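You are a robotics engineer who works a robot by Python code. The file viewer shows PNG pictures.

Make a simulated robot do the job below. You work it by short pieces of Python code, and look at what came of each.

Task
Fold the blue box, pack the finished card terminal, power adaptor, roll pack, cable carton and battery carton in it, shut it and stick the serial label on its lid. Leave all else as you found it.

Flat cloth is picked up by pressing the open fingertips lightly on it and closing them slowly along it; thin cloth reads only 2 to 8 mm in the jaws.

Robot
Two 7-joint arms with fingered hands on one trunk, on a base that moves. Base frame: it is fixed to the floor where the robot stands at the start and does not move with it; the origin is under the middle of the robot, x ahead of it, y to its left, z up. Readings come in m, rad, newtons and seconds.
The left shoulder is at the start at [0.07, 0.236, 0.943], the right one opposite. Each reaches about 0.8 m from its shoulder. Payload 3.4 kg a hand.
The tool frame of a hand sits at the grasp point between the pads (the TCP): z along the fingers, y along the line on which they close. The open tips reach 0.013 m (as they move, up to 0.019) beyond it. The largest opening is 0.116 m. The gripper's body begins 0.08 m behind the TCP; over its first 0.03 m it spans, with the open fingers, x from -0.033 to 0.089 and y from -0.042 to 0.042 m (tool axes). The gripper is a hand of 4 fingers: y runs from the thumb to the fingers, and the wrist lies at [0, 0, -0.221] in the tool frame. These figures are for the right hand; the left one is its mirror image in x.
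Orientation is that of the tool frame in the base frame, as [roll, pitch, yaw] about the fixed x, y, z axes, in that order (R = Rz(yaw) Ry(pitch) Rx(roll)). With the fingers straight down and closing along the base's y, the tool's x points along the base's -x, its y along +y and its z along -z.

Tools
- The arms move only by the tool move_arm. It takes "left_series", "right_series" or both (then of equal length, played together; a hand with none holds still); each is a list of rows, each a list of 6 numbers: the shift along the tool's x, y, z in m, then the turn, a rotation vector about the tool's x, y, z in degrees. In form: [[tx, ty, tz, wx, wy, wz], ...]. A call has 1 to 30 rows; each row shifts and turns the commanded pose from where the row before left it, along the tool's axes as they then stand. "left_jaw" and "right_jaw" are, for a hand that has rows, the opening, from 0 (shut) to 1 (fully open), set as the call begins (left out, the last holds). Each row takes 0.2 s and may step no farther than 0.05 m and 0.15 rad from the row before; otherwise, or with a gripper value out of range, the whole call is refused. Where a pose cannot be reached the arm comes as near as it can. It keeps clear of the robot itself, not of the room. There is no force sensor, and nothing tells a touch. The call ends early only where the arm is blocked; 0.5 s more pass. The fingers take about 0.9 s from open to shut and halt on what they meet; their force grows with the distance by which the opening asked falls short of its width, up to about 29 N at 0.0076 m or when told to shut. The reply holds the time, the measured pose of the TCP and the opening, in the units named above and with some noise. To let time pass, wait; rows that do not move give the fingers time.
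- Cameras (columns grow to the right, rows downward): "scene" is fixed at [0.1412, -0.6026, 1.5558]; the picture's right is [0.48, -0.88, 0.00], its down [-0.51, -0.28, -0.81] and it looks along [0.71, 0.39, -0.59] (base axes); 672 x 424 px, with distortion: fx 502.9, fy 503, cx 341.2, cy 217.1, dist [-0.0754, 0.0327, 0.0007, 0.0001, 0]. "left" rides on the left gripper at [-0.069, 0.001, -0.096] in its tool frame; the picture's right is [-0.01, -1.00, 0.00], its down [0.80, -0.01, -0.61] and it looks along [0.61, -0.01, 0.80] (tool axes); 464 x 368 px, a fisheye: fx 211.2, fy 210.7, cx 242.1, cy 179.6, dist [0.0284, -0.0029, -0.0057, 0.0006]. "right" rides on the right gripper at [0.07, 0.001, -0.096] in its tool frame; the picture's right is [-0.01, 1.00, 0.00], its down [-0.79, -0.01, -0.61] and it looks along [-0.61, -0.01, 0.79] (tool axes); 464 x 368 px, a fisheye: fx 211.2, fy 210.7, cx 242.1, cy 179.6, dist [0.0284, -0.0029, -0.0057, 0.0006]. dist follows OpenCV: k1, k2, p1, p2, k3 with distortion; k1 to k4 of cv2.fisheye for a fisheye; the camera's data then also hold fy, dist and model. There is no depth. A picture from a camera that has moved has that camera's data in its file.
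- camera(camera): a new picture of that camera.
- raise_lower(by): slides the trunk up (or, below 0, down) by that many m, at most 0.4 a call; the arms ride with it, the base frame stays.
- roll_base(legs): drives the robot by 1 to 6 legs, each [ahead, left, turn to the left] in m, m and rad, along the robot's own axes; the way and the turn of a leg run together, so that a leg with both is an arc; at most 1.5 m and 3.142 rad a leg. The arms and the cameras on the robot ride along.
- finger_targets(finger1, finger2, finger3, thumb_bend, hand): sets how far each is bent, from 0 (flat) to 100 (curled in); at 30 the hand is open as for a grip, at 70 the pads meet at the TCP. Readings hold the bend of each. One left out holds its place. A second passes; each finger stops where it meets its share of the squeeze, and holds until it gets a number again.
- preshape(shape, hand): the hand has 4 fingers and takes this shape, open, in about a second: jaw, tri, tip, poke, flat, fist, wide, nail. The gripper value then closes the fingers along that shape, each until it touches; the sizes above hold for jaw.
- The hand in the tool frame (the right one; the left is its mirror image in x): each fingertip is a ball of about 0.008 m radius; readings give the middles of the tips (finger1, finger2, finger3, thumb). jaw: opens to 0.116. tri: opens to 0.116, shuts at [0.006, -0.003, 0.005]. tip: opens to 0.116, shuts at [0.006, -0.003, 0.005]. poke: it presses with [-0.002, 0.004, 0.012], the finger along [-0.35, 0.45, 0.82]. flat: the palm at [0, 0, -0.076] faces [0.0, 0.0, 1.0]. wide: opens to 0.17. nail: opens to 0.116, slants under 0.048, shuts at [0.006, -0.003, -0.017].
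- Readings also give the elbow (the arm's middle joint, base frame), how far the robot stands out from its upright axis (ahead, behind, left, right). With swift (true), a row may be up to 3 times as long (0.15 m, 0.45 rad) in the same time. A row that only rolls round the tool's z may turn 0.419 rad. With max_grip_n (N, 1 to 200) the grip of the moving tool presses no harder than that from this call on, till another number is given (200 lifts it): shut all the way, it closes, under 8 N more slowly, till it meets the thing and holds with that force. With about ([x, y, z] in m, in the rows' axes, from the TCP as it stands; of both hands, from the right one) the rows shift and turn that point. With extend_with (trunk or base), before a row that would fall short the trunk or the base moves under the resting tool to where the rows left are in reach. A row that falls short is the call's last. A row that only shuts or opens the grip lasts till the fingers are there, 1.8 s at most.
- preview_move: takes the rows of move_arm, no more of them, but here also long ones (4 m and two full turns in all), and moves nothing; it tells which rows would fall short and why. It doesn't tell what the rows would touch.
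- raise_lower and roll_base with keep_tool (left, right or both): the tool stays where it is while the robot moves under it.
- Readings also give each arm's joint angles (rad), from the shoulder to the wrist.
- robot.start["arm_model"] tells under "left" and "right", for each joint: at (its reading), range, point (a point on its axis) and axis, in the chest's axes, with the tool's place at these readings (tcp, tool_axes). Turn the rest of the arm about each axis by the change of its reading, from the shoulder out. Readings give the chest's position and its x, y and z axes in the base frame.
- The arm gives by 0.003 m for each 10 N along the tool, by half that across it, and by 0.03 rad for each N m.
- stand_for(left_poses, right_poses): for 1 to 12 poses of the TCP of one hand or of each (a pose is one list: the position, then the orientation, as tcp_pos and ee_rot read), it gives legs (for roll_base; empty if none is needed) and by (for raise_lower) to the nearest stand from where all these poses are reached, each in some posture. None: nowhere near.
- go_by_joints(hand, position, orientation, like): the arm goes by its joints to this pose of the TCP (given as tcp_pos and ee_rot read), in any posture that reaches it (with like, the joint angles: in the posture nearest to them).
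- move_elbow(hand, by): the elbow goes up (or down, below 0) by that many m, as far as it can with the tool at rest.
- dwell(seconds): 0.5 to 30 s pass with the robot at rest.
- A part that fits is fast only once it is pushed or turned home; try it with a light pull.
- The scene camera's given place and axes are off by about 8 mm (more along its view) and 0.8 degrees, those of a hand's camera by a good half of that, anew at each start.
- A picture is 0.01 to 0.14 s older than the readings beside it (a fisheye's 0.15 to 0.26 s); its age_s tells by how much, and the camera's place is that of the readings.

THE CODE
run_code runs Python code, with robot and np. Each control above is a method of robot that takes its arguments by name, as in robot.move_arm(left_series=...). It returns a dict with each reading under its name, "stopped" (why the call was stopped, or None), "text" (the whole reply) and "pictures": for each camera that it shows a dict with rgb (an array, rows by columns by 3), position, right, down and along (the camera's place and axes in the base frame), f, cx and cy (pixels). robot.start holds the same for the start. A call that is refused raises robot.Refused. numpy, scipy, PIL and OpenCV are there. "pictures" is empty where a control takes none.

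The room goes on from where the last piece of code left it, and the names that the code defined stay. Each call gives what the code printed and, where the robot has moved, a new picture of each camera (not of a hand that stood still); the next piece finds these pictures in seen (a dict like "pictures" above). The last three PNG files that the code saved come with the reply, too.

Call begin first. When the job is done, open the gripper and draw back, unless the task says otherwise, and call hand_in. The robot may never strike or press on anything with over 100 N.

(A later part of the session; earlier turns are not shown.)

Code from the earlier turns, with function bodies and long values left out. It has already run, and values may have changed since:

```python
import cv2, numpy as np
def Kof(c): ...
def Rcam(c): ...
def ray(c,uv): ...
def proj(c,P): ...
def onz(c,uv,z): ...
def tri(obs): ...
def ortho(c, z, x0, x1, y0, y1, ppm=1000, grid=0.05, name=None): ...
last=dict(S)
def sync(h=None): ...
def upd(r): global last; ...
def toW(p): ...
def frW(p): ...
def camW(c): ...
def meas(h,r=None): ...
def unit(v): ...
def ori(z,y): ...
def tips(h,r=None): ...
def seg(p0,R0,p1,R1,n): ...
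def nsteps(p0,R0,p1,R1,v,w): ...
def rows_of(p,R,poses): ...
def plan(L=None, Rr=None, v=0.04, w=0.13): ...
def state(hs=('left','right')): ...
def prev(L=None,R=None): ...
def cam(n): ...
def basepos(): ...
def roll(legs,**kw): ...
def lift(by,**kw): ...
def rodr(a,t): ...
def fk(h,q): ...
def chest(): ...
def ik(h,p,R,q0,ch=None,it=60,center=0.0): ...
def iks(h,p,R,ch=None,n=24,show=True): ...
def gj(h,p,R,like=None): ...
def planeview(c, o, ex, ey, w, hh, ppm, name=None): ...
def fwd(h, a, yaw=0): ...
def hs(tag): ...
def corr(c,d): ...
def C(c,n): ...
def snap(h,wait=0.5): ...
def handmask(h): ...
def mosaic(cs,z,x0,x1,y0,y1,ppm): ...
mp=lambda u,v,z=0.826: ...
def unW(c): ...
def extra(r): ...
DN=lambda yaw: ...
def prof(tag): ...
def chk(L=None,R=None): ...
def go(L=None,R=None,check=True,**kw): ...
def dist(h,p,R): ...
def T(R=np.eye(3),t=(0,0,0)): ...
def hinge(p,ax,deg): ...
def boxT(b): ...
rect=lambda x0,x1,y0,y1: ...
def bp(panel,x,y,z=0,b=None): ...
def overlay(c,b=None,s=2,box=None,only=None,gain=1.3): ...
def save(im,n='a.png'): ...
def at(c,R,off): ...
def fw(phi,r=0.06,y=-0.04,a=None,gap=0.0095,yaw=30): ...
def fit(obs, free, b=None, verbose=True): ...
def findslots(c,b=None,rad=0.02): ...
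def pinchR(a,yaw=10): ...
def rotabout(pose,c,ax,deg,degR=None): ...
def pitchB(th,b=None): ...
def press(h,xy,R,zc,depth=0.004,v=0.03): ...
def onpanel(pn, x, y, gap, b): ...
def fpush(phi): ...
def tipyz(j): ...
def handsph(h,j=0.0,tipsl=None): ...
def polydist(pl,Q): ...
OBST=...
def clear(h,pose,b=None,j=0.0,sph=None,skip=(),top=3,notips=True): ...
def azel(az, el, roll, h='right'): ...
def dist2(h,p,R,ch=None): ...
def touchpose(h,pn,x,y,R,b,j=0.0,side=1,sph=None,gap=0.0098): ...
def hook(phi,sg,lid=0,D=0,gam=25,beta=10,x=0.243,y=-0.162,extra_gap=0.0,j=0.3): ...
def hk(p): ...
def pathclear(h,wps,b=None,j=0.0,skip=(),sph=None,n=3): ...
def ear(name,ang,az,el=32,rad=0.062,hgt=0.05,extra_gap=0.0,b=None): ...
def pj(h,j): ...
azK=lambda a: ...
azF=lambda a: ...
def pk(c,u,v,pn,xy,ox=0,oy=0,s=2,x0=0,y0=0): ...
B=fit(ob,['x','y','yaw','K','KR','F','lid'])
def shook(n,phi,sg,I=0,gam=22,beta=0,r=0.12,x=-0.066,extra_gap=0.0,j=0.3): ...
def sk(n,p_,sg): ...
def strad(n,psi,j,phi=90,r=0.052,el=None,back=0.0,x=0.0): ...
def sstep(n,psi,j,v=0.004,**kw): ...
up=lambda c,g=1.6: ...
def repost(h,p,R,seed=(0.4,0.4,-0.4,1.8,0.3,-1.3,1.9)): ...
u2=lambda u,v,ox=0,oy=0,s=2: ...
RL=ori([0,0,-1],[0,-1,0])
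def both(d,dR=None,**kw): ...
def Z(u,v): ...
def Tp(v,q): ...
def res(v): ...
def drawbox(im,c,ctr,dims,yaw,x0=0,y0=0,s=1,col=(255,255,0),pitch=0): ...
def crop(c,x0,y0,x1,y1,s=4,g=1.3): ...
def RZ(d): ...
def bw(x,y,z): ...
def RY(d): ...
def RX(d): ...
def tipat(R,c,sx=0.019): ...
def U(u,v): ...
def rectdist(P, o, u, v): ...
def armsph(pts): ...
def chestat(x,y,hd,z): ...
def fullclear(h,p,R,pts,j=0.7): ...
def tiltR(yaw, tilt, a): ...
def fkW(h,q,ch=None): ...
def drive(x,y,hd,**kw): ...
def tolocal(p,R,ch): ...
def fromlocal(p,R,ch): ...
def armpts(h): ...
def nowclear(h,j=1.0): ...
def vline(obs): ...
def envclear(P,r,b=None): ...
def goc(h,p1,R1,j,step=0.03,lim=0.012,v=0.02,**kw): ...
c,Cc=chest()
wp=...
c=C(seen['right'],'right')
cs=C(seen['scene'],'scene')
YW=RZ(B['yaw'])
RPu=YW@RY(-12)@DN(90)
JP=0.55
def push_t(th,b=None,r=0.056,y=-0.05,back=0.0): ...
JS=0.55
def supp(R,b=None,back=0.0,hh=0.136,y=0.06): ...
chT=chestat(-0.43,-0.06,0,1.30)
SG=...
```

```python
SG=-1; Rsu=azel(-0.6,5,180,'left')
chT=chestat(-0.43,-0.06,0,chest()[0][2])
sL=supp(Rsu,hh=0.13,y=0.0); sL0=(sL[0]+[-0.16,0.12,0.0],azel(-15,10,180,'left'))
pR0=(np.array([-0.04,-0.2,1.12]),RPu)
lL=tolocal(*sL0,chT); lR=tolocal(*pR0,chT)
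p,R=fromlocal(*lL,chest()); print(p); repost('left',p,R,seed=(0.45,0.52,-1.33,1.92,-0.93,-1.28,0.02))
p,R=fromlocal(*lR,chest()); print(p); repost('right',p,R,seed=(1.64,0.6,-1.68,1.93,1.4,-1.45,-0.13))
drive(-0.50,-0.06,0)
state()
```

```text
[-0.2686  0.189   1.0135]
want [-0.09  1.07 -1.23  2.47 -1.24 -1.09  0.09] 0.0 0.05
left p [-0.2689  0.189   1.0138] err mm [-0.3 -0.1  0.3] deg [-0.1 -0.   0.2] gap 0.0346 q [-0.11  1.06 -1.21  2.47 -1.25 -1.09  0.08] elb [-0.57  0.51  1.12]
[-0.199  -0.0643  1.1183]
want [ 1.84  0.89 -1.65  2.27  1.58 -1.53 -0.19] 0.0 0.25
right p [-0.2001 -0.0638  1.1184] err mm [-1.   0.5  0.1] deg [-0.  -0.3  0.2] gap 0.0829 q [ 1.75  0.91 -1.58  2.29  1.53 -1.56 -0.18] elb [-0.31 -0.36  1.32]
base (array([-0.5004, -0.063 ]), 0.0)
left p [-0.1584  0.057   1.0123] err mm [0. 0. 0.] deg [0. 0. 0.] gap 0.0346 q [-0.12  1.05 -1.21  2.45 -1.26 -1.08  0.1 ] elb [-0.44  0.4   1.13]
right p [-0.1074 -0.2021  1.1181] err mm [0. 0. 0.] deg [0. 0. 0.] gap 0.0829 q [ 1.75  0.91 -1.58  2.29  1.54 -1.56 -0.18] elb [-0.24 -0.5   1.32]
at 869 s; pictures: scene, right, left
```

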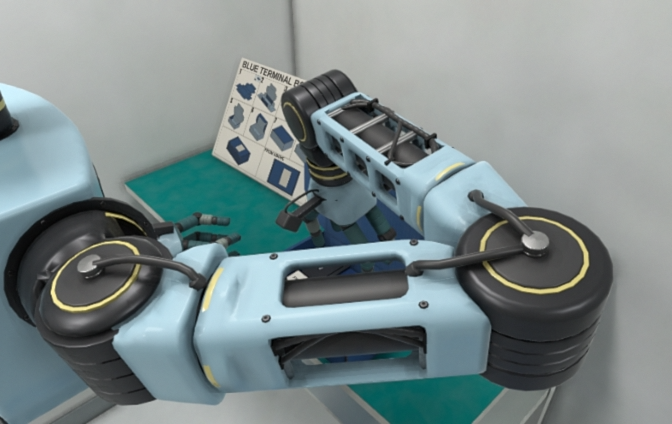

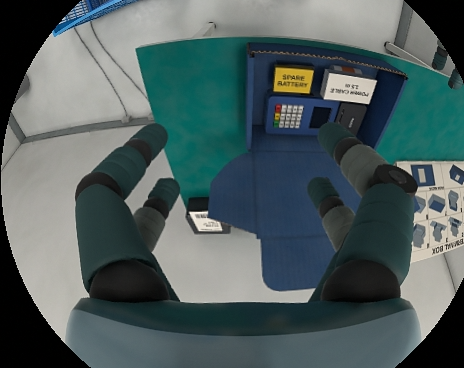

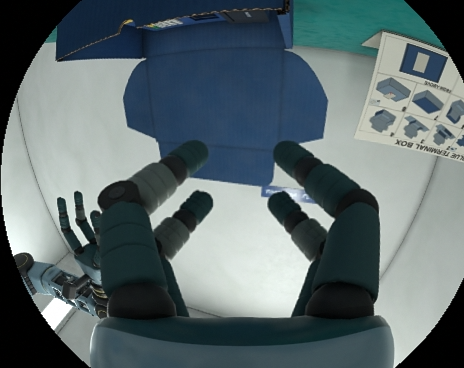

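```python
sL=supp(Rsu,hh=0.13,y=0.0)
pR=push_t(0,y=0.0,back=0.008)
wl=[(sL[0]+[-0.1,0.02,0],Rsu),(sL[0]+[-0.03,0,0],Rsu)]
wr=[(pR[0]+[-0.06,-0.05,0.06],RPu),(pR[0]+[0,0,0.045],RPu)]
print(pathclear('left',wl,j=JS),pathclear('right',wr,j=JP),chk(wl,wr))
go(wl,wr,v=0.03,lj=JS,rj=JP)
cl=snap('left',0.5); cr=snap('right',0)
save(overlay(cl,gain=1.5),'a.png'); save(overlay(cr,gain=1.5),'b.png')
```

```text
[(29.9, 'F', 'cam', 0.76), (30.3, 'lid', 'tip', 0.96), (47.0, 'tuck', 'tip', 0.96)] [(17.7, 'tuck', 'tip', 0.96), (83.1, 'lid', 'tip', 0.96), (118.0, 'DR', 'tip', 0.54)] []
left p [ 0.0404 -0.0627  1.0137] err mm [ 0.8 -1.3 -0. ] deg [ 0.  -0.1 -0.5] gap 0.0637 q [ 0.3   0.2  -1.07  1.71 -1.07 -1.08 -0.16] elb [-0.34  0.2   1.03]
right p [ 0.0932 -0.06    1.1684] err mm [ 1.4  1.6 -0. ] deg [0.1 0.  0.3] gap 0.0637 q [ 1.76  0.06 -1.54  0.99  1.54 -1.58 -0.64] elb [-0.16 -0.29  1.34]
at 873 s; pictures: scene, right, left, a.png, b.png
```

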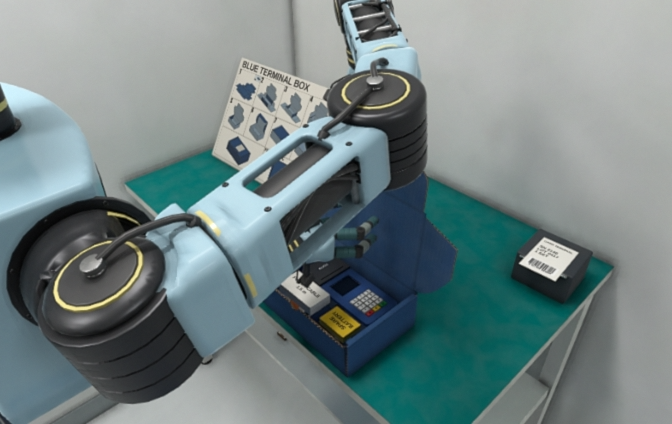

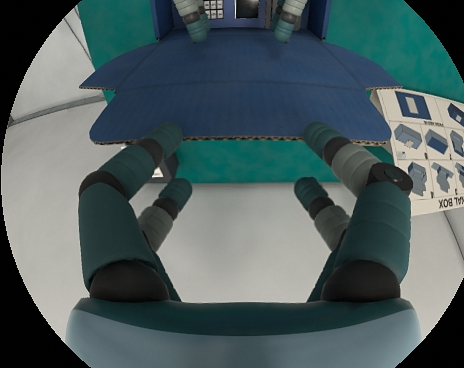

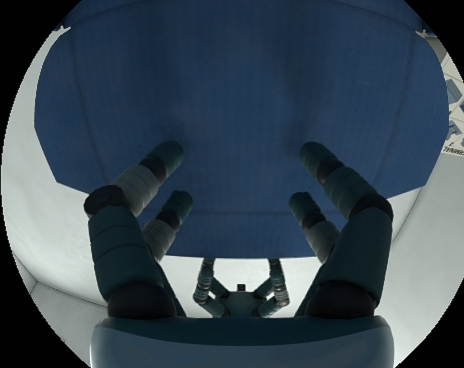

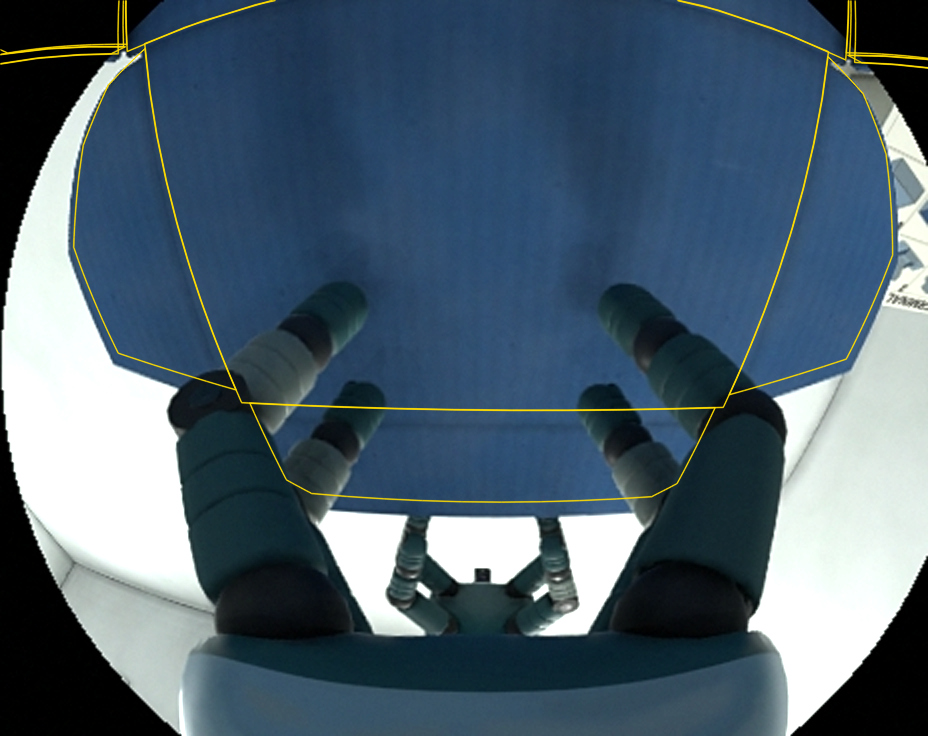

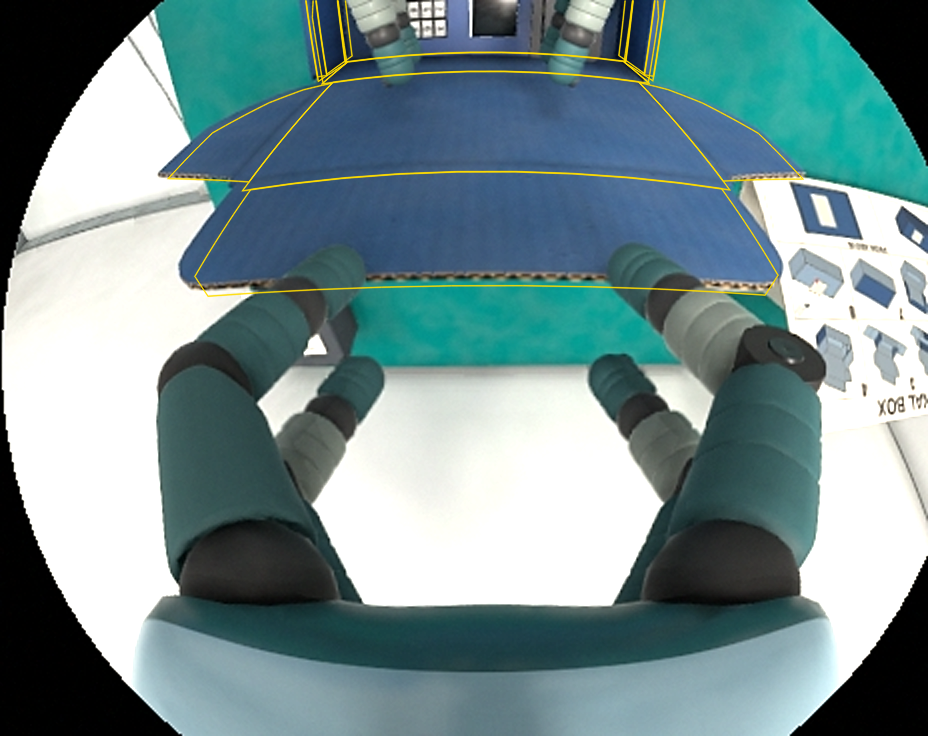

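```python
def triXZ(obs):
    A=np.zeros((2,2)); b=np.zeros(2)
    for c,uv in obs:
        d=ray(c,uv)[0][[0,2]]; d/=np.linalg.norm(d); M=np.eye(2)-np.outer(d,d); A+=M; b+=M@c['position'][[0,2]]
    return np.linalg.solve(A,b)
print('crease',triXZ([(cl,U(484,426)),(cr,U(484,165))]),bp('lid',0.3325,0))
print('top',triXZ([(cl,U(484,517)),(cr,U(484,273))]),bp('tuck',0.407,0,0.0014))
print('DL top',tri([(cl,U(113,363)),(cr,U(805,174))]),bp('DL',0.301,0.193))
print('DR top',tri([(cl,U(850,370)),(cr,U(158,174))]),bp('DR',0.301,-0.193))
save(np.hstack([crop(cl,150,170,330,280,s=4,g=2.2),crop(cr,150,50,330,160,s=4,g=2.2)]),'a.png')
```

```text
crease [0.0835 1.074 ] [ 0.0888 -0.0616  1.0688]
top [0.0871 1.1471] [ 0.0939 -0.0616  1.1431]
DL top (array([ 0.0071, -0.0194,  1.044 ]), array([0.1172, 0.1172])) [0.088  0.1314 1.0374]
DR top (array([ 0.0051, -0.1033,  1.045 ]), array([0.118, 0.118])) [ 0.0827 -0.2545  1.0375]
at 873 s; pictures: a.png
```

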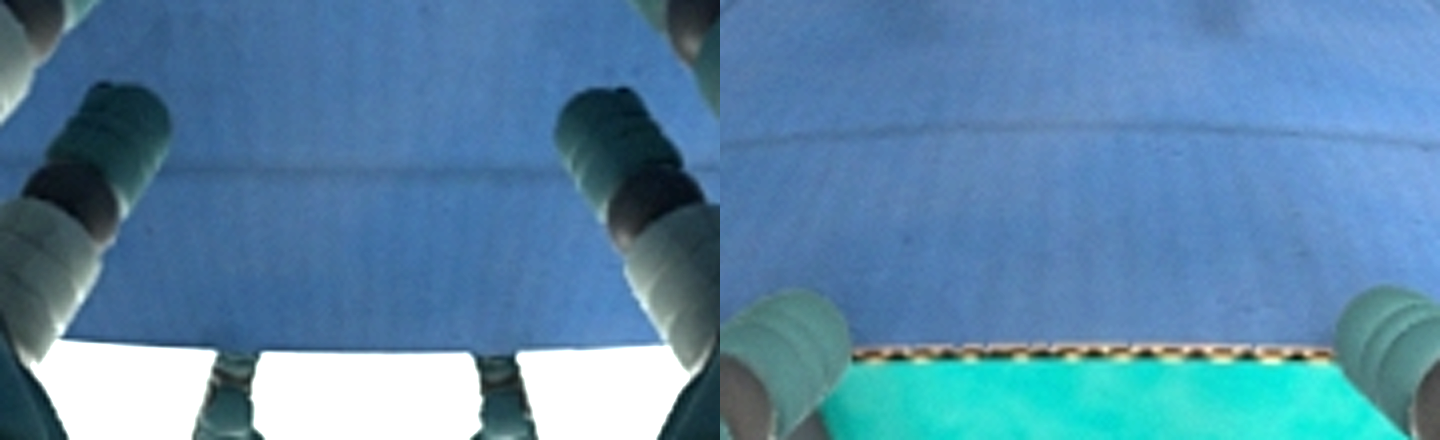

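```python
B2=dict(B,z=0.004,lid=-0.9); print(bp('lid',0.3325,0,0,B2))
sL=supp(Rsu,B2,hh=0.128,y=0.0,back=0.0005)
go(L=[sL],v=0.008)
pR=push_t(0,B2,y=0.0,back=0.009)
go(R=[(pR[0]+[0,0,0.035],RPu),pR],v=0.01)
cr0=snap('right',0.5)
wr=[push_t(t,B2,y=0.0,back=bk) for t,bk in((8,0.005),(16,0.002),(25,0),(35,0),(45,0),(55,0),(62,0))]
go(R=wr,v=0.008)
cl=snap('left',0.5); cr=snap('right',0); cs=snap('scene',0)
b=dict(B2,tuck=62)
save(np.hstack([overlay(cr0,B2,gain=1.5,only=['lid','tuck','DL','DR']),overlay(cr,b,gain=1.5,only=['lid','tuck','DL','DR'])]),'a.png'); save(overlay(cl,b,gain=1.8),'b.png'); state(['left'])
```

```text
[ 0.0855 -0.0616  1.073 ]
left p [ 0.0668 -0.0625  1.017 ] err mm [ 0.4 -1.1  1.2] deg [ 0.  -0.1 -0.3] gap 0.0637 q [ 0.35  0.17 -1.04  1.63 -1.03 -1.03 -0.16] elb [-0.32  0.2   1.04]
right p [ 0.0899 -0.0621  1.128 ] err mm [ 1.3 -0.5 -0. ] deg [ 0.1 -0.1  0.2] gap 0.0637 q [ 1.72  0.09 -1.62  1.06  1.54 -1.5  -0.59] elb [-0.16 -0.29  1.33]
right p [ 0.0246 -0.0602  1.1139] err mm [0.9 0.7 2.5] deg [ 0.1 -0.4  0.2] gap 0.0637 q [ 1.71  0.24 -1.62  1.46  1.5  -1.5  -0.34] elb [-0.16 -0.34  1.33]
left p [ 0.0644 -0.0613  1.0168] err mm [-2.1  0.1  1. ] deg [-0.  -0.5 -0.2] gap 0.0642 q [ 0.35  0.18 -1.05  1.63 -1.04 -1.04 -0.14] elb [-0.32  0.2   1.04]
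at 879 s; pictures: scene, right, left, a.png, b.png
```

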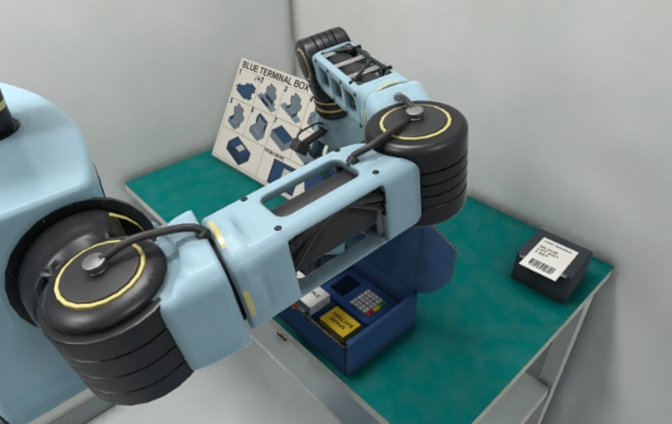

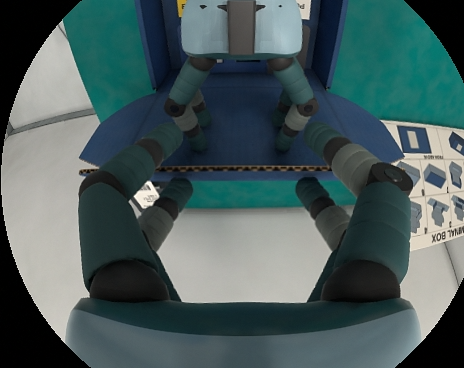

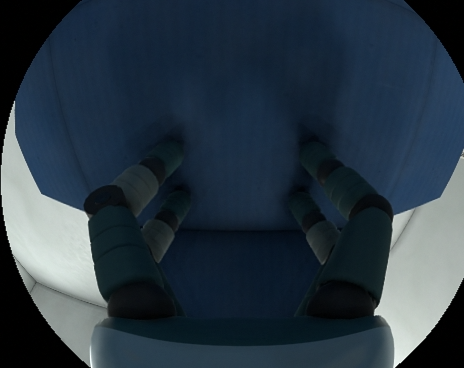

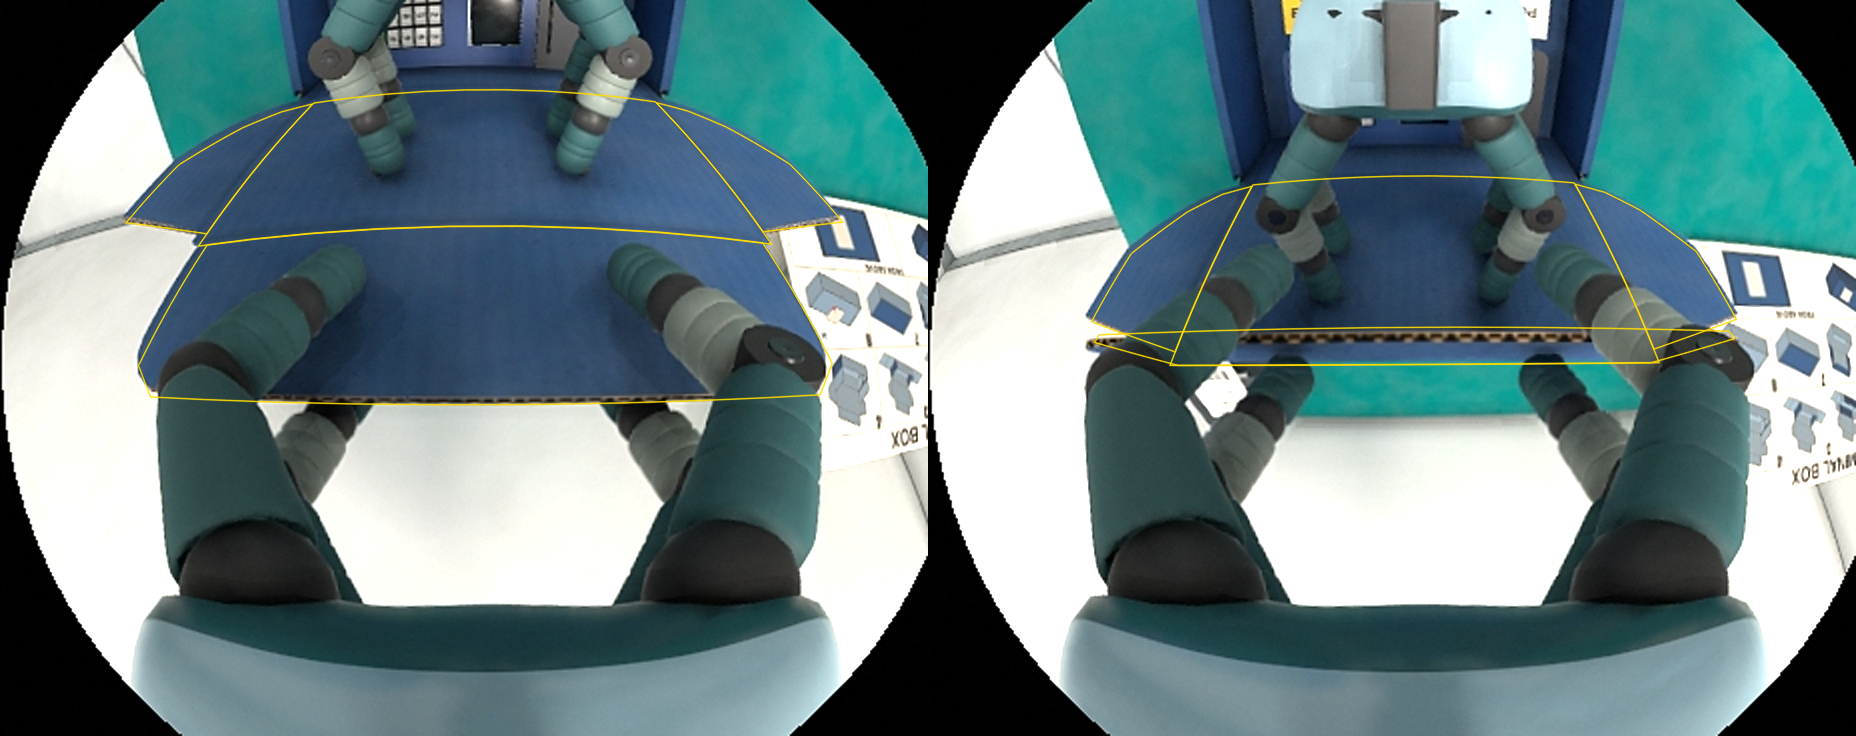

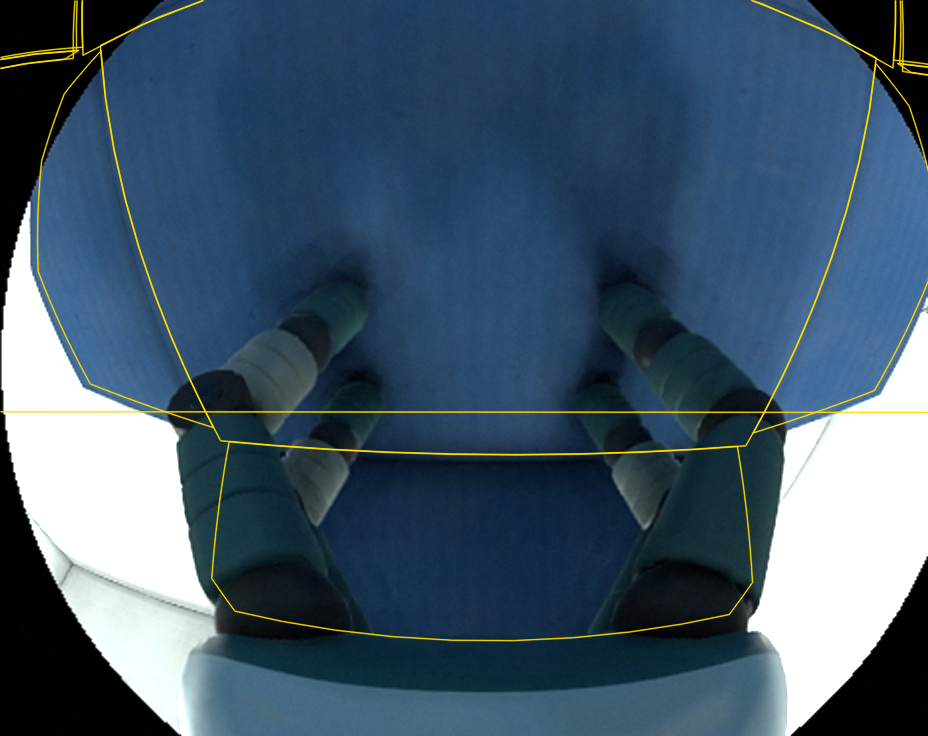

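```python
wr=[push_t(t,B2,y=0.0) for t in (70,80,90,98,103)]
print(chk(R=wr))
go(R=wr,v=0.008)
cl=snap('left',0.5); cr=snap('right',0); cs=snap('scene',0)
b=dict(B2,tuck=101)
save(overlay(cr,b,gain=1.5,only=['lid','tuck','DL','DR']),'a.png'); save(overlay(cl,b,gain=1.8,only=['lid','tuck','DL','DR']),'b.png'); state(['left'])
```

```text
[]
right p [ 0.011 -0.062  1.076] err mm [ 1.8 -1.2  1.7] deg [ 0.  -0.3  0.1] gap 0.0635 q [ 1.65  0.26 -1.65  1.54  1.44 -1.45 -0.28] elb [-0.16 -0.34  1.31]
left p [ 0.0671 -0.0642  1.0172] err mm [ 0.6 -2.8  1.4] deg [ 0.  -0.4 -0.1] gap 0.0638 q [ 0.36  0.18 -1.05  1.63 -1.03 -1.04 -0.15] elb [-0.32  0.2   1.04]
at 882 s; pictures: scene, right, a.png, b.png
```

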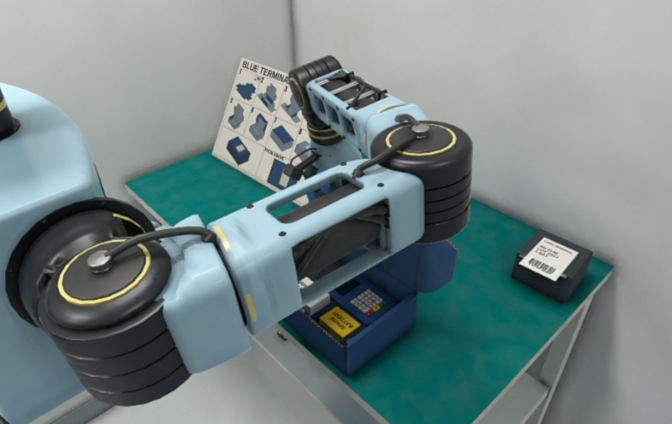

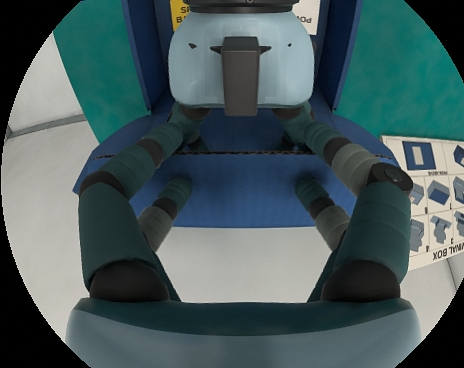

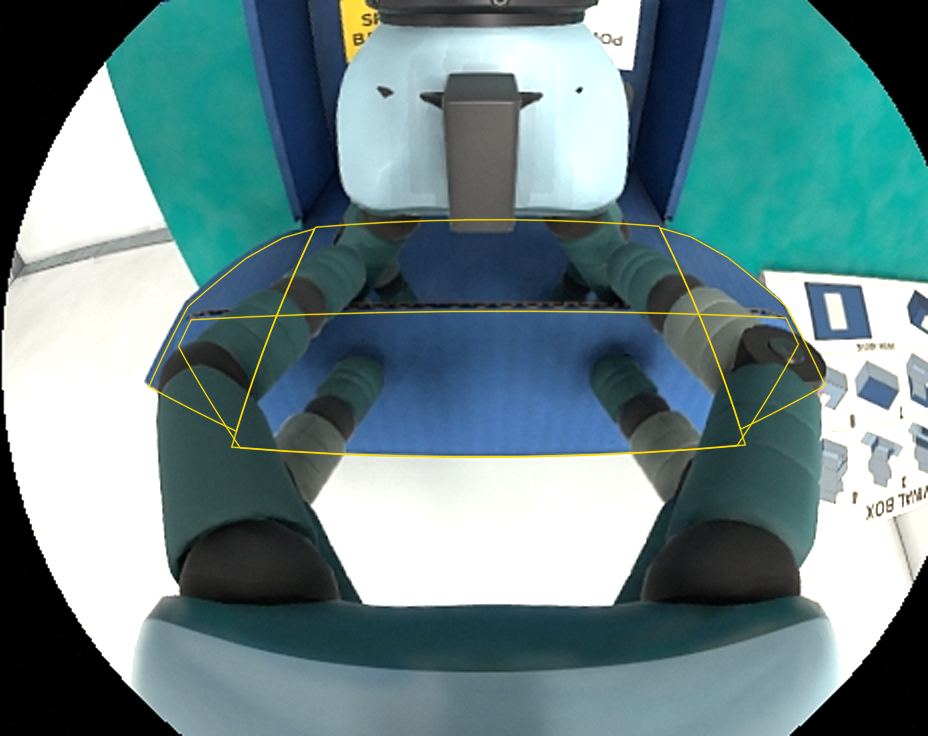

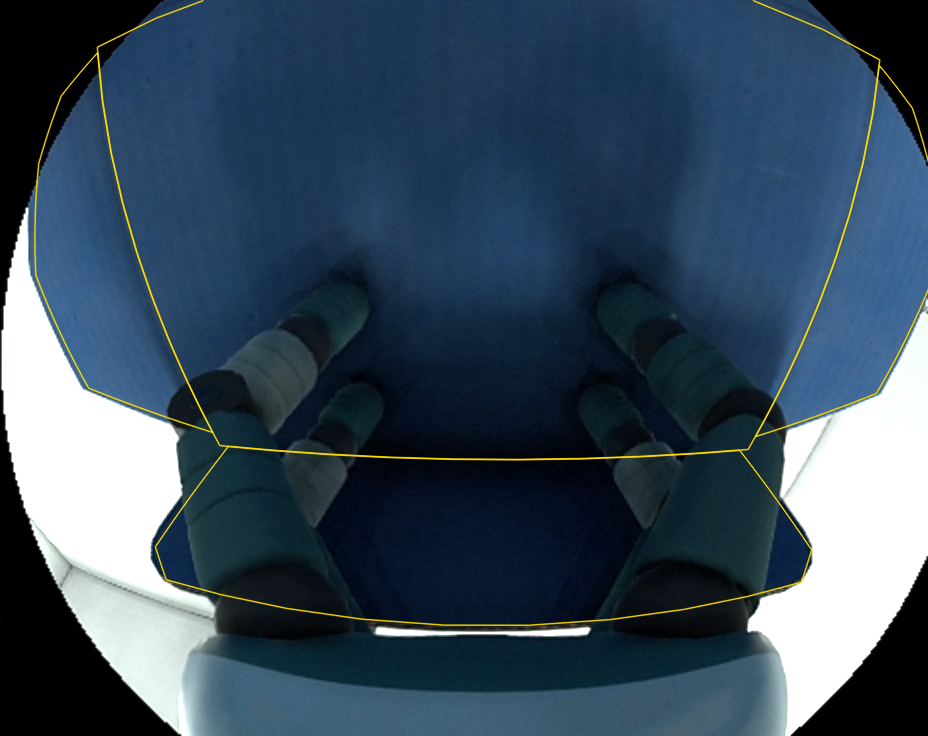

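```python
wr=[push_t(t,B2,y=0.0) for t in (90,80,70,60,50)]
wr.append((wr[-1][0]+[0,0,0.04],RPu))
go(R=wr,v=0.012)
go(L=[(sL[0]+[-0.06,0,-0.005],Rsu),(sL[0]+[-0.14,0.10,0],azel(-20,10,180,'left'))],R=[(wr[-1][0]+[-0.02,-0.1,0.0],RPu),((-0.08,-0.36,1.10),RPu)],v=0.03)
cl=snap('left',0.5); cr=snap('right',0); cs=snap('scene',0)
b=dict(B2,tuck=69)
save(overlay(cr,b,gain=1.5,only=['lid','tuck','DL','DR']),'a.png'); save(overlay(cl,b,gain=1.8),'b.png')
```

```text
right p [ 0.0333 -0.0609  1.1593] err mm [ 0.8  0.1 -0. ] deg [-0.   0.   0.2] gap 0.0635 q [ 1.78  0.22 -1.56  1.37  1.57 -1.58 -0.4 ] elb [-0.16 -0.33  1.34]
left p [-0.0734  0.0373  1.0161] err mm [ 0.1 -1.3  0.3] deg [ 0.1  0.1 -0.3] gap 0.0638 q [ 0.05  0.96 -1.03  2.33 -0.95 -0.82 -0.02] elb [-0.4   0.38  1.11]
right p [-0.0783 -0.3611  1.1005] err mm [ 1.7 -1.1  0.5] deg [-0.   0.   0.2] gap 0.0635 q [ 1.68  1.4  -1.58  2.22  1.49 -1.49 -0.74] elb [-0.35 -0.56  1.3 ]
at 888 s; pictures: scene, right, left, a.png, b.png
```

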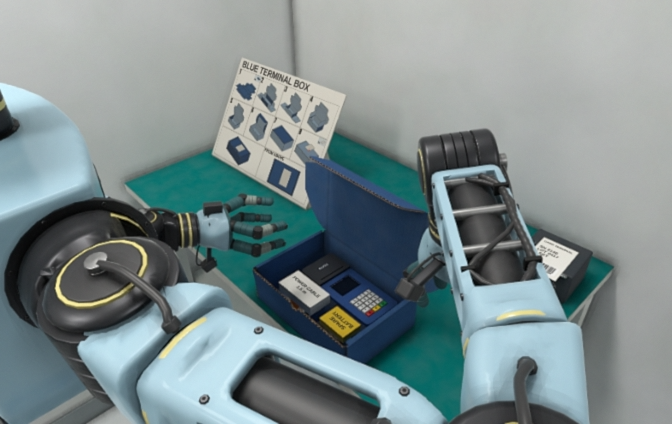

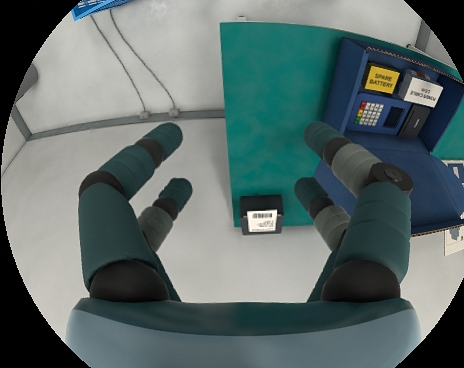

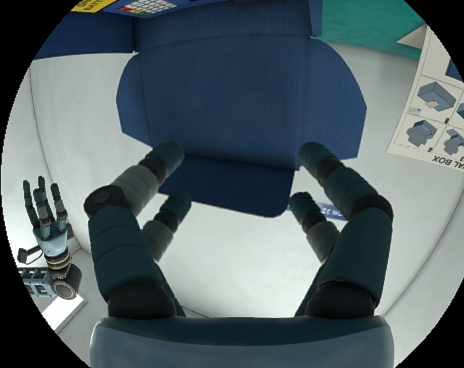

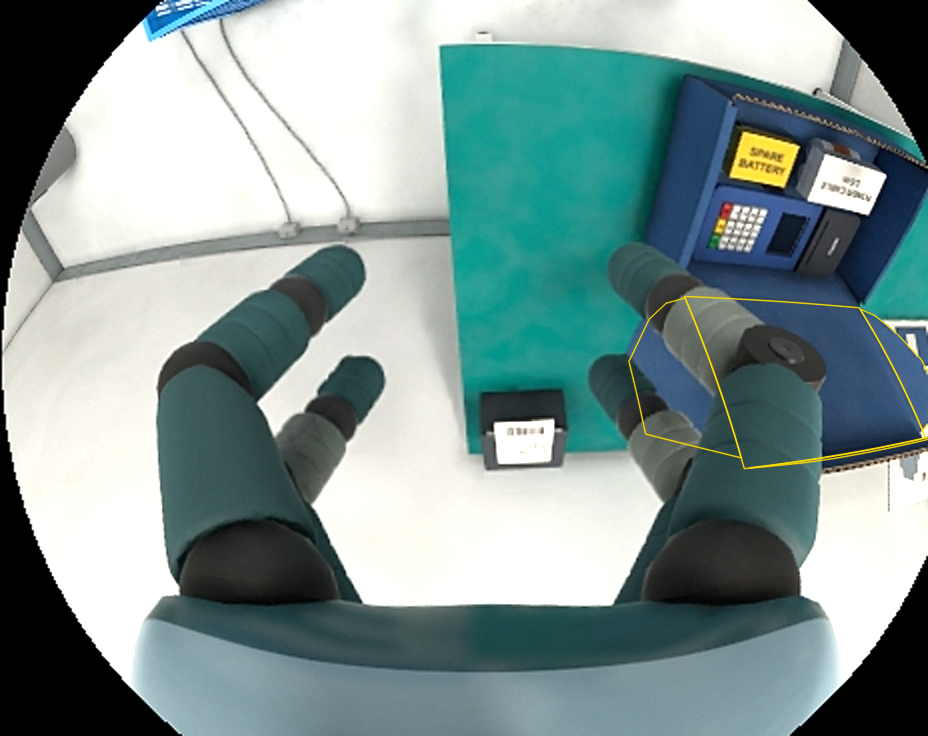

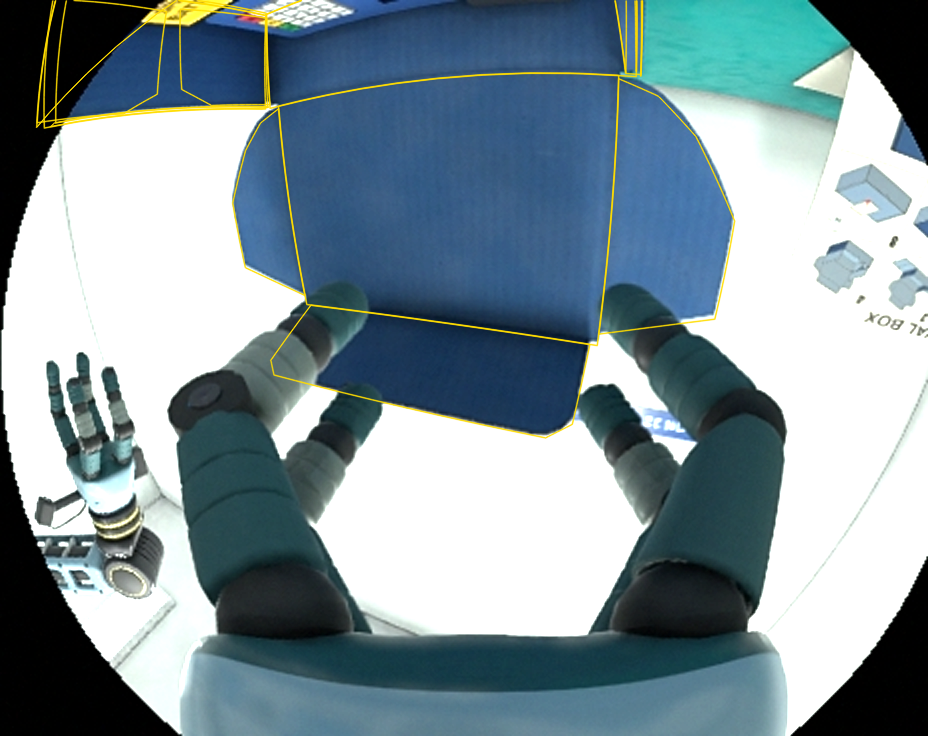

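```python
B2['tuck']=66
def side_R(h,a,el,cam=1):
    s=1 if h=='left' else -1
    z=np.array([np.sin(np.radians(a))*np.cos(np.radians(el)),-s*np.cos(np.radians(a))*np.cos(np.radians(el)),-np.sin(np.radians(el))])
    up_=np.array([0,0,1.])-z*z[2]; up_/=np.linalg.norm(up_)
    y=up_*cam; x=np.cross(y,z); return YW@np.column_stack([x,y,z])
for h in ('left','right'):
    for cam in (1,-1):
        R=side_R(h,20,25,cam); s=1 if h=='left' else -1
        print(h,cam,'camera dir',(R[:,0]*(-1 if h=='left' else 1)).round(2))
        iks(h,bw(0.11,s*0.185,1.02),R,n=14)
r=upd(robot.finger_targets(hand='right',finger1=100,finger2=100,finger3=100,thumb_bend=30)); print(np.array(last['right_fingertips']),last['right_bend'])
```

```text
left 1 camera dir [-0.94 -0.33  0.  ]
   left [ 1.02  0.89 -1.26  1.2  -0.64  0.91  1.6 ] margin 1.10 elbow [-0.26  0.37  1.19]
   left [ 0.61  0.62 -0.43  1.2  -1.33  1.2   1.82] margin 0.80 elbow [-0.27  0.32  1.12]
   left [ 0.56  0.46 -0.17  1.2   1.56 -1.36 -1.3 ] margin 0.65 elbow [-0.27  0.29  1.09]
   left [ 1.64 -0.19  2.33  1.2   2.09  1.67  0.77] margin 0.22 elbow [-0.15  0.14  1.29]
   left [ 1.69  0.75 -2.43  1.2  -2.73 -0.86 -2.09] margin 0.13 elbow [-0.22  0.35  1.29]
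left -1 camera dir [ 0.94  0.33 -0.  ]
   left [ 1.09  0.9  -1.38  1.2  -0.55  0.88 -1.59] margin 1.12 elbow [-0.26  0.37  1.2 ]
   left [ 0.79  0.8  -0.85  1.2  -0.96  1.02 -1.41] margin 0.99 elbow [-0.27  0.36  1.16]
   left [ 0.57  0.52 -0.26  1.2   1.66 -1.3   1.84] margin 0.71 elbow [-0.27  0.3   1.1 ]
   left [ 1.55 -0.25  2.16  1.2  -0.89 -1.75  0.83] margin 0.15 elbow [-0.16  0.13  1.27]
   left [ 1.7   0.74 -2.46  1.2  -2.7  -0.86  1.03] margin 0.11 elbow [-0.21  0.35  1.29]
right 1 camera dir [-0.94  0.35  0.  ]
   right [ 1.14  0.94 -1.48  1.26 -0.47  0.82  1.53] margin 1.08 elbow [-0.26 -0.5   1.21]
   right [ 0.75  0.83 -0.82  1.26 -0.99  0.98  1.77] margin 1.02 elbow [-0.28 -0.49  1.15]
   right [ 0.57  0.64 -0.41  1.26  1.8  -1.17 -1.28] margin 0.83 elbow [-0.28 -0.45  1.11]
   right [ 1.71  0.79 -2.43  1.26 -2.73 -0.81 -2.1 ] margin 0.14 elbow [-0.22 -0.48  1.29]
right -1 camera dir [ 0.94 -0.35 -0.  ]
   right [ 0.77  0.84 -0.86  1.26 -0.96  0.97 -1.38] margin 1.04 elbow [-0.28 -0.49  1.16]
   right [ 0.57  0.63 -0.39  1.26  1.79 -1.18  1.86] margin 0.83 elbow [-0.28 -0.45  1.11]
   right [ 1.72  0.77 -2.46  1.26 -2.69 -0.81  1.02] margin 0.10 elbow [-0.22 -0.48  1.3 ]
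[[ 0.0201 -0.0088 -0.0111]
 [-0.019   0.0052 -0.002 ]
 [-0.0194 -0.0059 -0.0024]
 [ 0.0184 -0.0658  0.0055]] [82.0, 73.0, 73.0, 30.0]
at 890 s; pictures: scene, right
```

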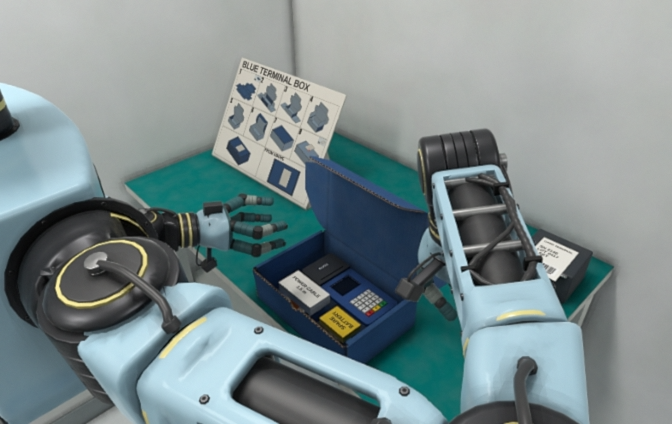

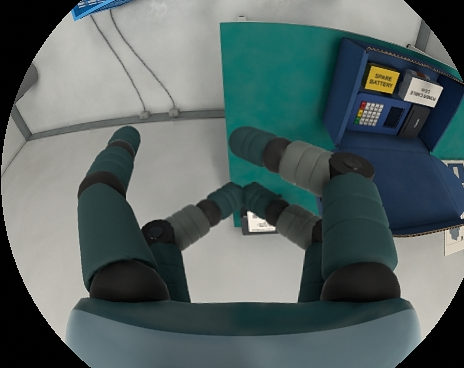

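```python
ims=[]
r=upd(robot.preshape(shape='poke',hand='right')); print('poke',np.array(last['right_fingertips']),last['right_bend']); ims.append(snap('right',0.5)['rgb'])
r=upd(robot.preshape(shape='jaw',hand='right'))
r=upd(robot.finger_targets(hand='right',finger1=100,finger2=100,finger3=0,thumb_bend=0)); upd(robot.dwell(seconds=1)); print(np.array(last['right_fingertips']),last['right_bend']); ims.append(snap('right',0.5)['rgb'])
r=upd(robot.preshape(shape='flat',hand='right')); print('flat',np.array(last['right_fingertips']),last['right_bend']); ims.append(snap('right',0.5)['rgb'])
r=upd(robot.preshape(shape='fist',hand='right')); print('fist',np.array(last['right_fingertips']),last['right_bend']); ims.append(snap('right',0.5)['rgb'])
save(np.hstack(ims),'a.png')
```

```text
poke [[ 0.0189  0.0119 -0.0167]
 [-0.0188  0.0106 -0.0187]
 [-0.019  -0.0121 -0.0189]
 [ 0.0029  0.0027  0.006 ]] [73.0, 73.0, 73.0, 25.0]
[[ 0.0191 -0.018  -0.015 ]
 [-0.0191 -0.0167 -0.0137]
 [-0.0188 -0.091  -0.0114]
 [ 0.0185 -0.0919 -0.0107]] [87.0, 86.0, 1.0, 0.0]
flat [[ 0.0188  0.0238  0.0143]
 [-0.0195  0.0062  0.0125]
 [-0.0189 -0.0194  0.0138]
 [ 0.0185  0.0139  0.0051]] [55.0, 68.0, 59.0, 0.0]
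fist [[ 0.0187 -0.0209 -0.0026]
 [-0.0189  0.006   0.0105]
 [-0.0193 -0.0024  0.0101]
 [ 0.019  -0.0255  0.0125]] [83.0, 68.0, 70.0, 30.0]
at 898 s; pictures: scene, right, a.png
```

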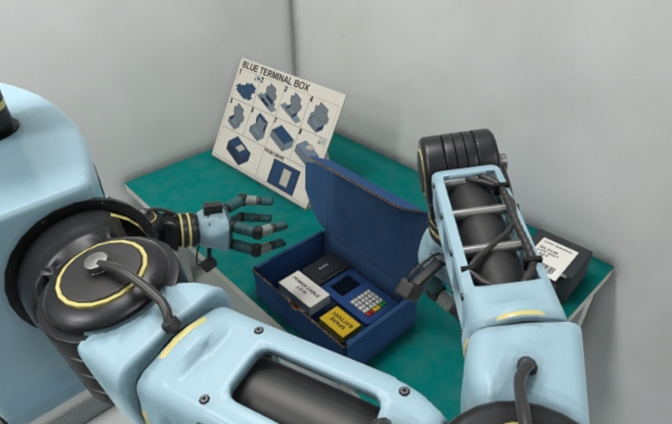

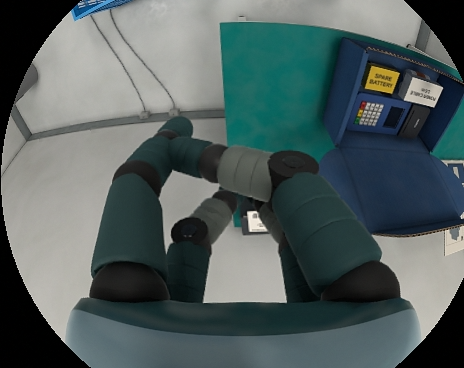

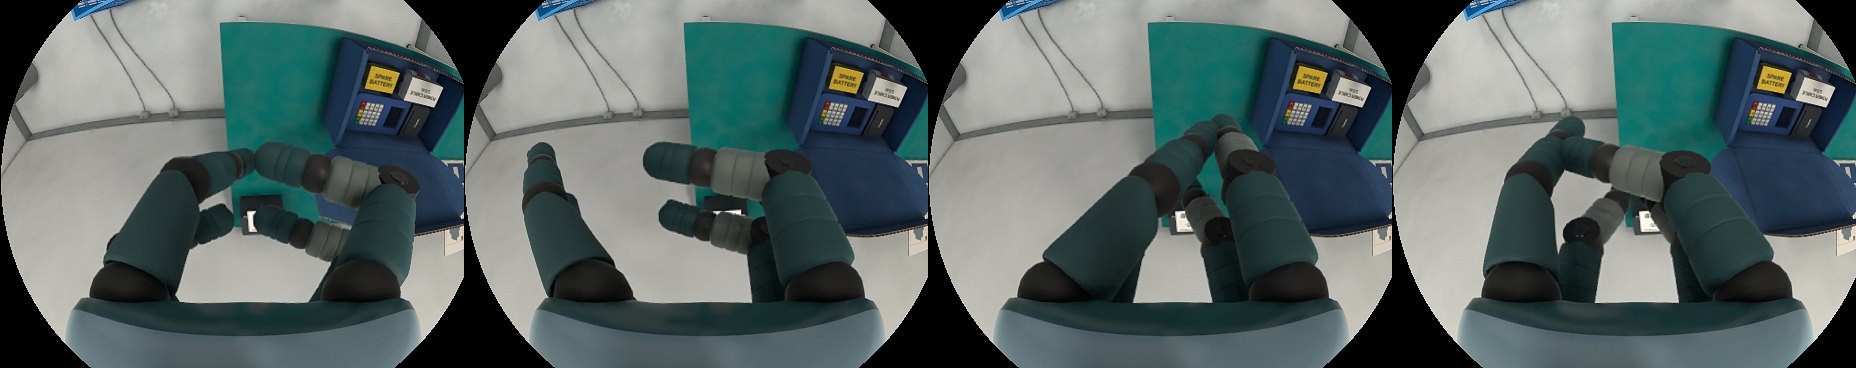

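```python
r=upd(robot.preshape(shape='jaw',hand='right'))
JD=0.25
def sweep(h,th,b=None,r=0.055,hh=0.085,back=0.0,a=20,el=3):
    pn='DL' if h=='left' else 'DR'; s=1 if h=='left' else -1
    b=dict(b or B2,**{pn:th}); R=side_R(h,a,el,1)
    return at(onpanel(pn,0.165+hh,s*(0.121+r),0.0098+back,b),R,(-0.019*s,0,0.0045))
def support(h,y,b=None,back=0.0005,hh=0.128):
    R=azel(-0.6,5,180,h); s=1 if h=='left' else -1
    return at(onpanel('lid',0.165+hh,y,-0.0098-back,b or B2),R,(0.019*s,0,0.0045))
for th in (0,20,45,70,90,99):
    p=sweep('left',th); print(th,p[0],clear('left',p,dict(B2,DL=th),j=JD,top=3))
sR=support('right',0.04); print(sR[0],clear('right',sR,dict(B2,DL=99),j=0.45,skip=('lid',),top=4))
p0=sweep('left',0,back=0.006)
wl=[((-0.08,0.2,1.02),azel(-40,10,150,'left')),(p0[0]+[-0.06,0.09,0.02],p0[1]),(p0[0]+[0,0.06,0],p0[1])]
wr=[((-0.12,-0.25,1.08),RY(-50)@DN(90)),(sR[0]+[-0.14,-0.08,0.0],azel(15,10,180,'right')),(sR[0]+[-0.04,0,0],sR[1])]
print(chk(L=wl),chk(R=wr),pathclear('left',wl,B2,j=JD),pathclear('right',wr,B2,j=0.45))
```

```text
0 [0.108  0.1249 0.9903] [(-7.6, 'DL', 'dist'), (27.4, 'sign', 'block'), (45.2, 'lid', 'tip')]
20 [0.0886 0.1252 0.9916] [(-2.6, 'DL', 'dist'), (45.6, 'lid', 'tip'), (46.3, 'sign', 'block')]
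45 [0.0662 0.1162 0.9931] [(-1.1, 'DL', 'tip'), (46.2, 'lid', 'tip'), (64.4, 'SL', 'tip')]
70 [0.0497 0.0986 0.9942] [(-1.0, 'DL', 'tip'), (32.9, 'lid', 'tip'), (55.5, 'SL', 'dist')]
90 [0.0429 0.0804 0.9947] [(-0.7, 'DL', 'tip'), (20.4, 'lid', 'tip'), (45.9, 'SL', 'prox')]
99 [0.0419 0.0717 0.9947] [(-0.5, 'DL', 'tip'), (15.0, 'lid', 'tip'), (41.0, 'SL', 'prox')]
[ 0.0669 -0.0214  1.0158] [(9.5, 'DL', 'prox'), (16.5, 'lid', 'dist'), (31.4, 'tuck', 'tip'), (58.1, 'cable', 'cam')]
['left hand would fall short: row 16 (row 16: the arm is stretched; short by 0.013 m and 0.0 rad; the last pose is in reach with the trunk moved by -0.15 m; with extend_with the robot looks for a place from which the rows are in reach)'] ['right hand would fall short: row 3, 4, 5, 6, 7, 8, 9, 10, 11 (row 3: joint 4 at its end (1 is at the shoulder); short by 0.015 m and 0.087 rad; the last pose is in reach with the trunk moved by -0.05 m; with extend_with the robot looks for a place from which the rows are in reach)'] [(20.2, 'sign', 'block', 0.97), (34.8, 'DL', 'tip', 0.97), (72.4, 'F', 'cam', 0.0)] [(30.5, 'F', 'cam', 0.9), (40.8, 'lid', 'tip', 0.98), (49.6, 'tuck', 'tip', 0.98)]
at 899 s; pictures: scene, right
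```

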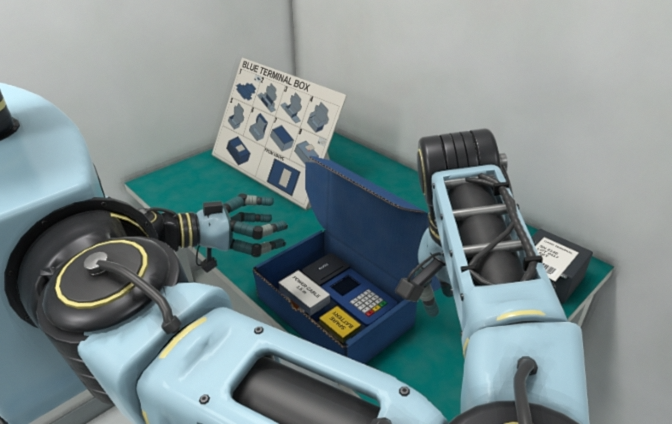

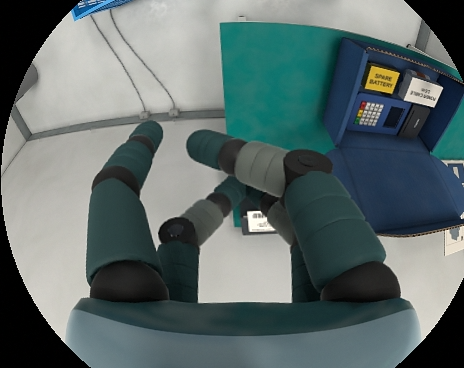

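```python
pj('right',1.0); upd(robot.dwell(seconds=1)); print(np.array(last['right_fingertips']),last['right_bend'],last['right_shape'])
OBST.pop('sign',None)
```

```text
[[ 0.0195  0.0646  0.0048]
 [-0.0185  0.0665  0.0046]
 [-0.0187 -0.0657  0.0056]
 [ 0.0192 -0.0654  0.0051]] [30.0, 30.0, 30.0, 30.0] jaw
at 901 s; pictures: scene
```

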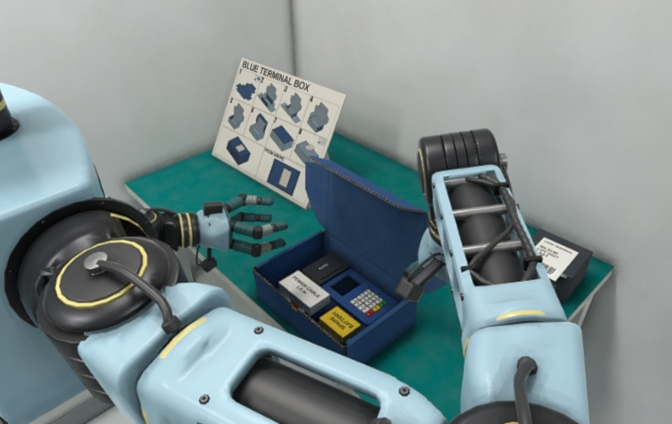

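```python
p0=sweep('left',0,back=0.010)
wl=[((-0.05,0.16,1.03),azel(-40,10,150,'left')),(p0[0]+[-0.09,0.07,0.03],p0[1])]
print(chk(L=wl),pathclear('left',wl,B2,j=JD))
go(L=wl,v=0.035,lj=JD)
wr=[((-0.02,-0.33,1.07),RY(-40)@DN(90)),((-0.03,-0.25,1.03),azel(20,20,180,'right')),(sR[0]+[-0.1,-0.08,0.0],azel(15,10,180,'right')),(sR[0]+[-0.04,0,0],sR[1])]
print(chk(R=wr),pathclear('right',wr,B2,j=0.45))
go(R=wr,v=0.03,rj=0.45)
lift(-0.07,keep_tool='both'); state()
```

```text
[] [(65.1, 'DL', 'tip', 0.96), (71.5, 'F', 'cam', 0.0), (73.3, 'FL', 'cam', 0.0)]
left p [0.0289 0.1929 1.0213] err mm [ 1.  -2.   1.7] deg [ 0.  -0.3 -0.2] gap 0.0281 q [ 0.32  0.8  -0.34  1.19 -0.71  1.29  1.4 ] elb [-0.34  0.36  1.11]
[] [(31.9, 'F', 'cam', 0.88), (40.8, 'lid', 'tip', 0.98), (49.6, 'tuck', 'tip', 0.98)]
right p [ 0.0278 -0.0207  1.0166] err mm [1.  0.7 0.8] deg [-0.1 -0.   0.1] gap 0.051 q [ 0.88  0.17 -1.7   1.63 -0.62 -1.57  0.17] elb [-0.22 -0.32  1.1 ]
chest [-0.4946 -0.06    1.2142]
left p [0.0286 0.1931 1.0198] err mm [0. 0. 0.] deg [0. 0. 0.] gap 0.0281 q [ 0.31  0.9  -0.27  1.39 -0.69  1.21  1.56] elb [-0.35  0.38  1.06]
right p [ 0.0275 -0.0212  1.0165] err mm [0. 0. 0.] deg [0. 0. 0.] gap 0.051 q [ 0.98  0.2  -1.63  1.81 -0.51 -1.64  0.03] elb [-0.2  -0.32  1.06]
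at 911 s; pictures: scene, right, left
```

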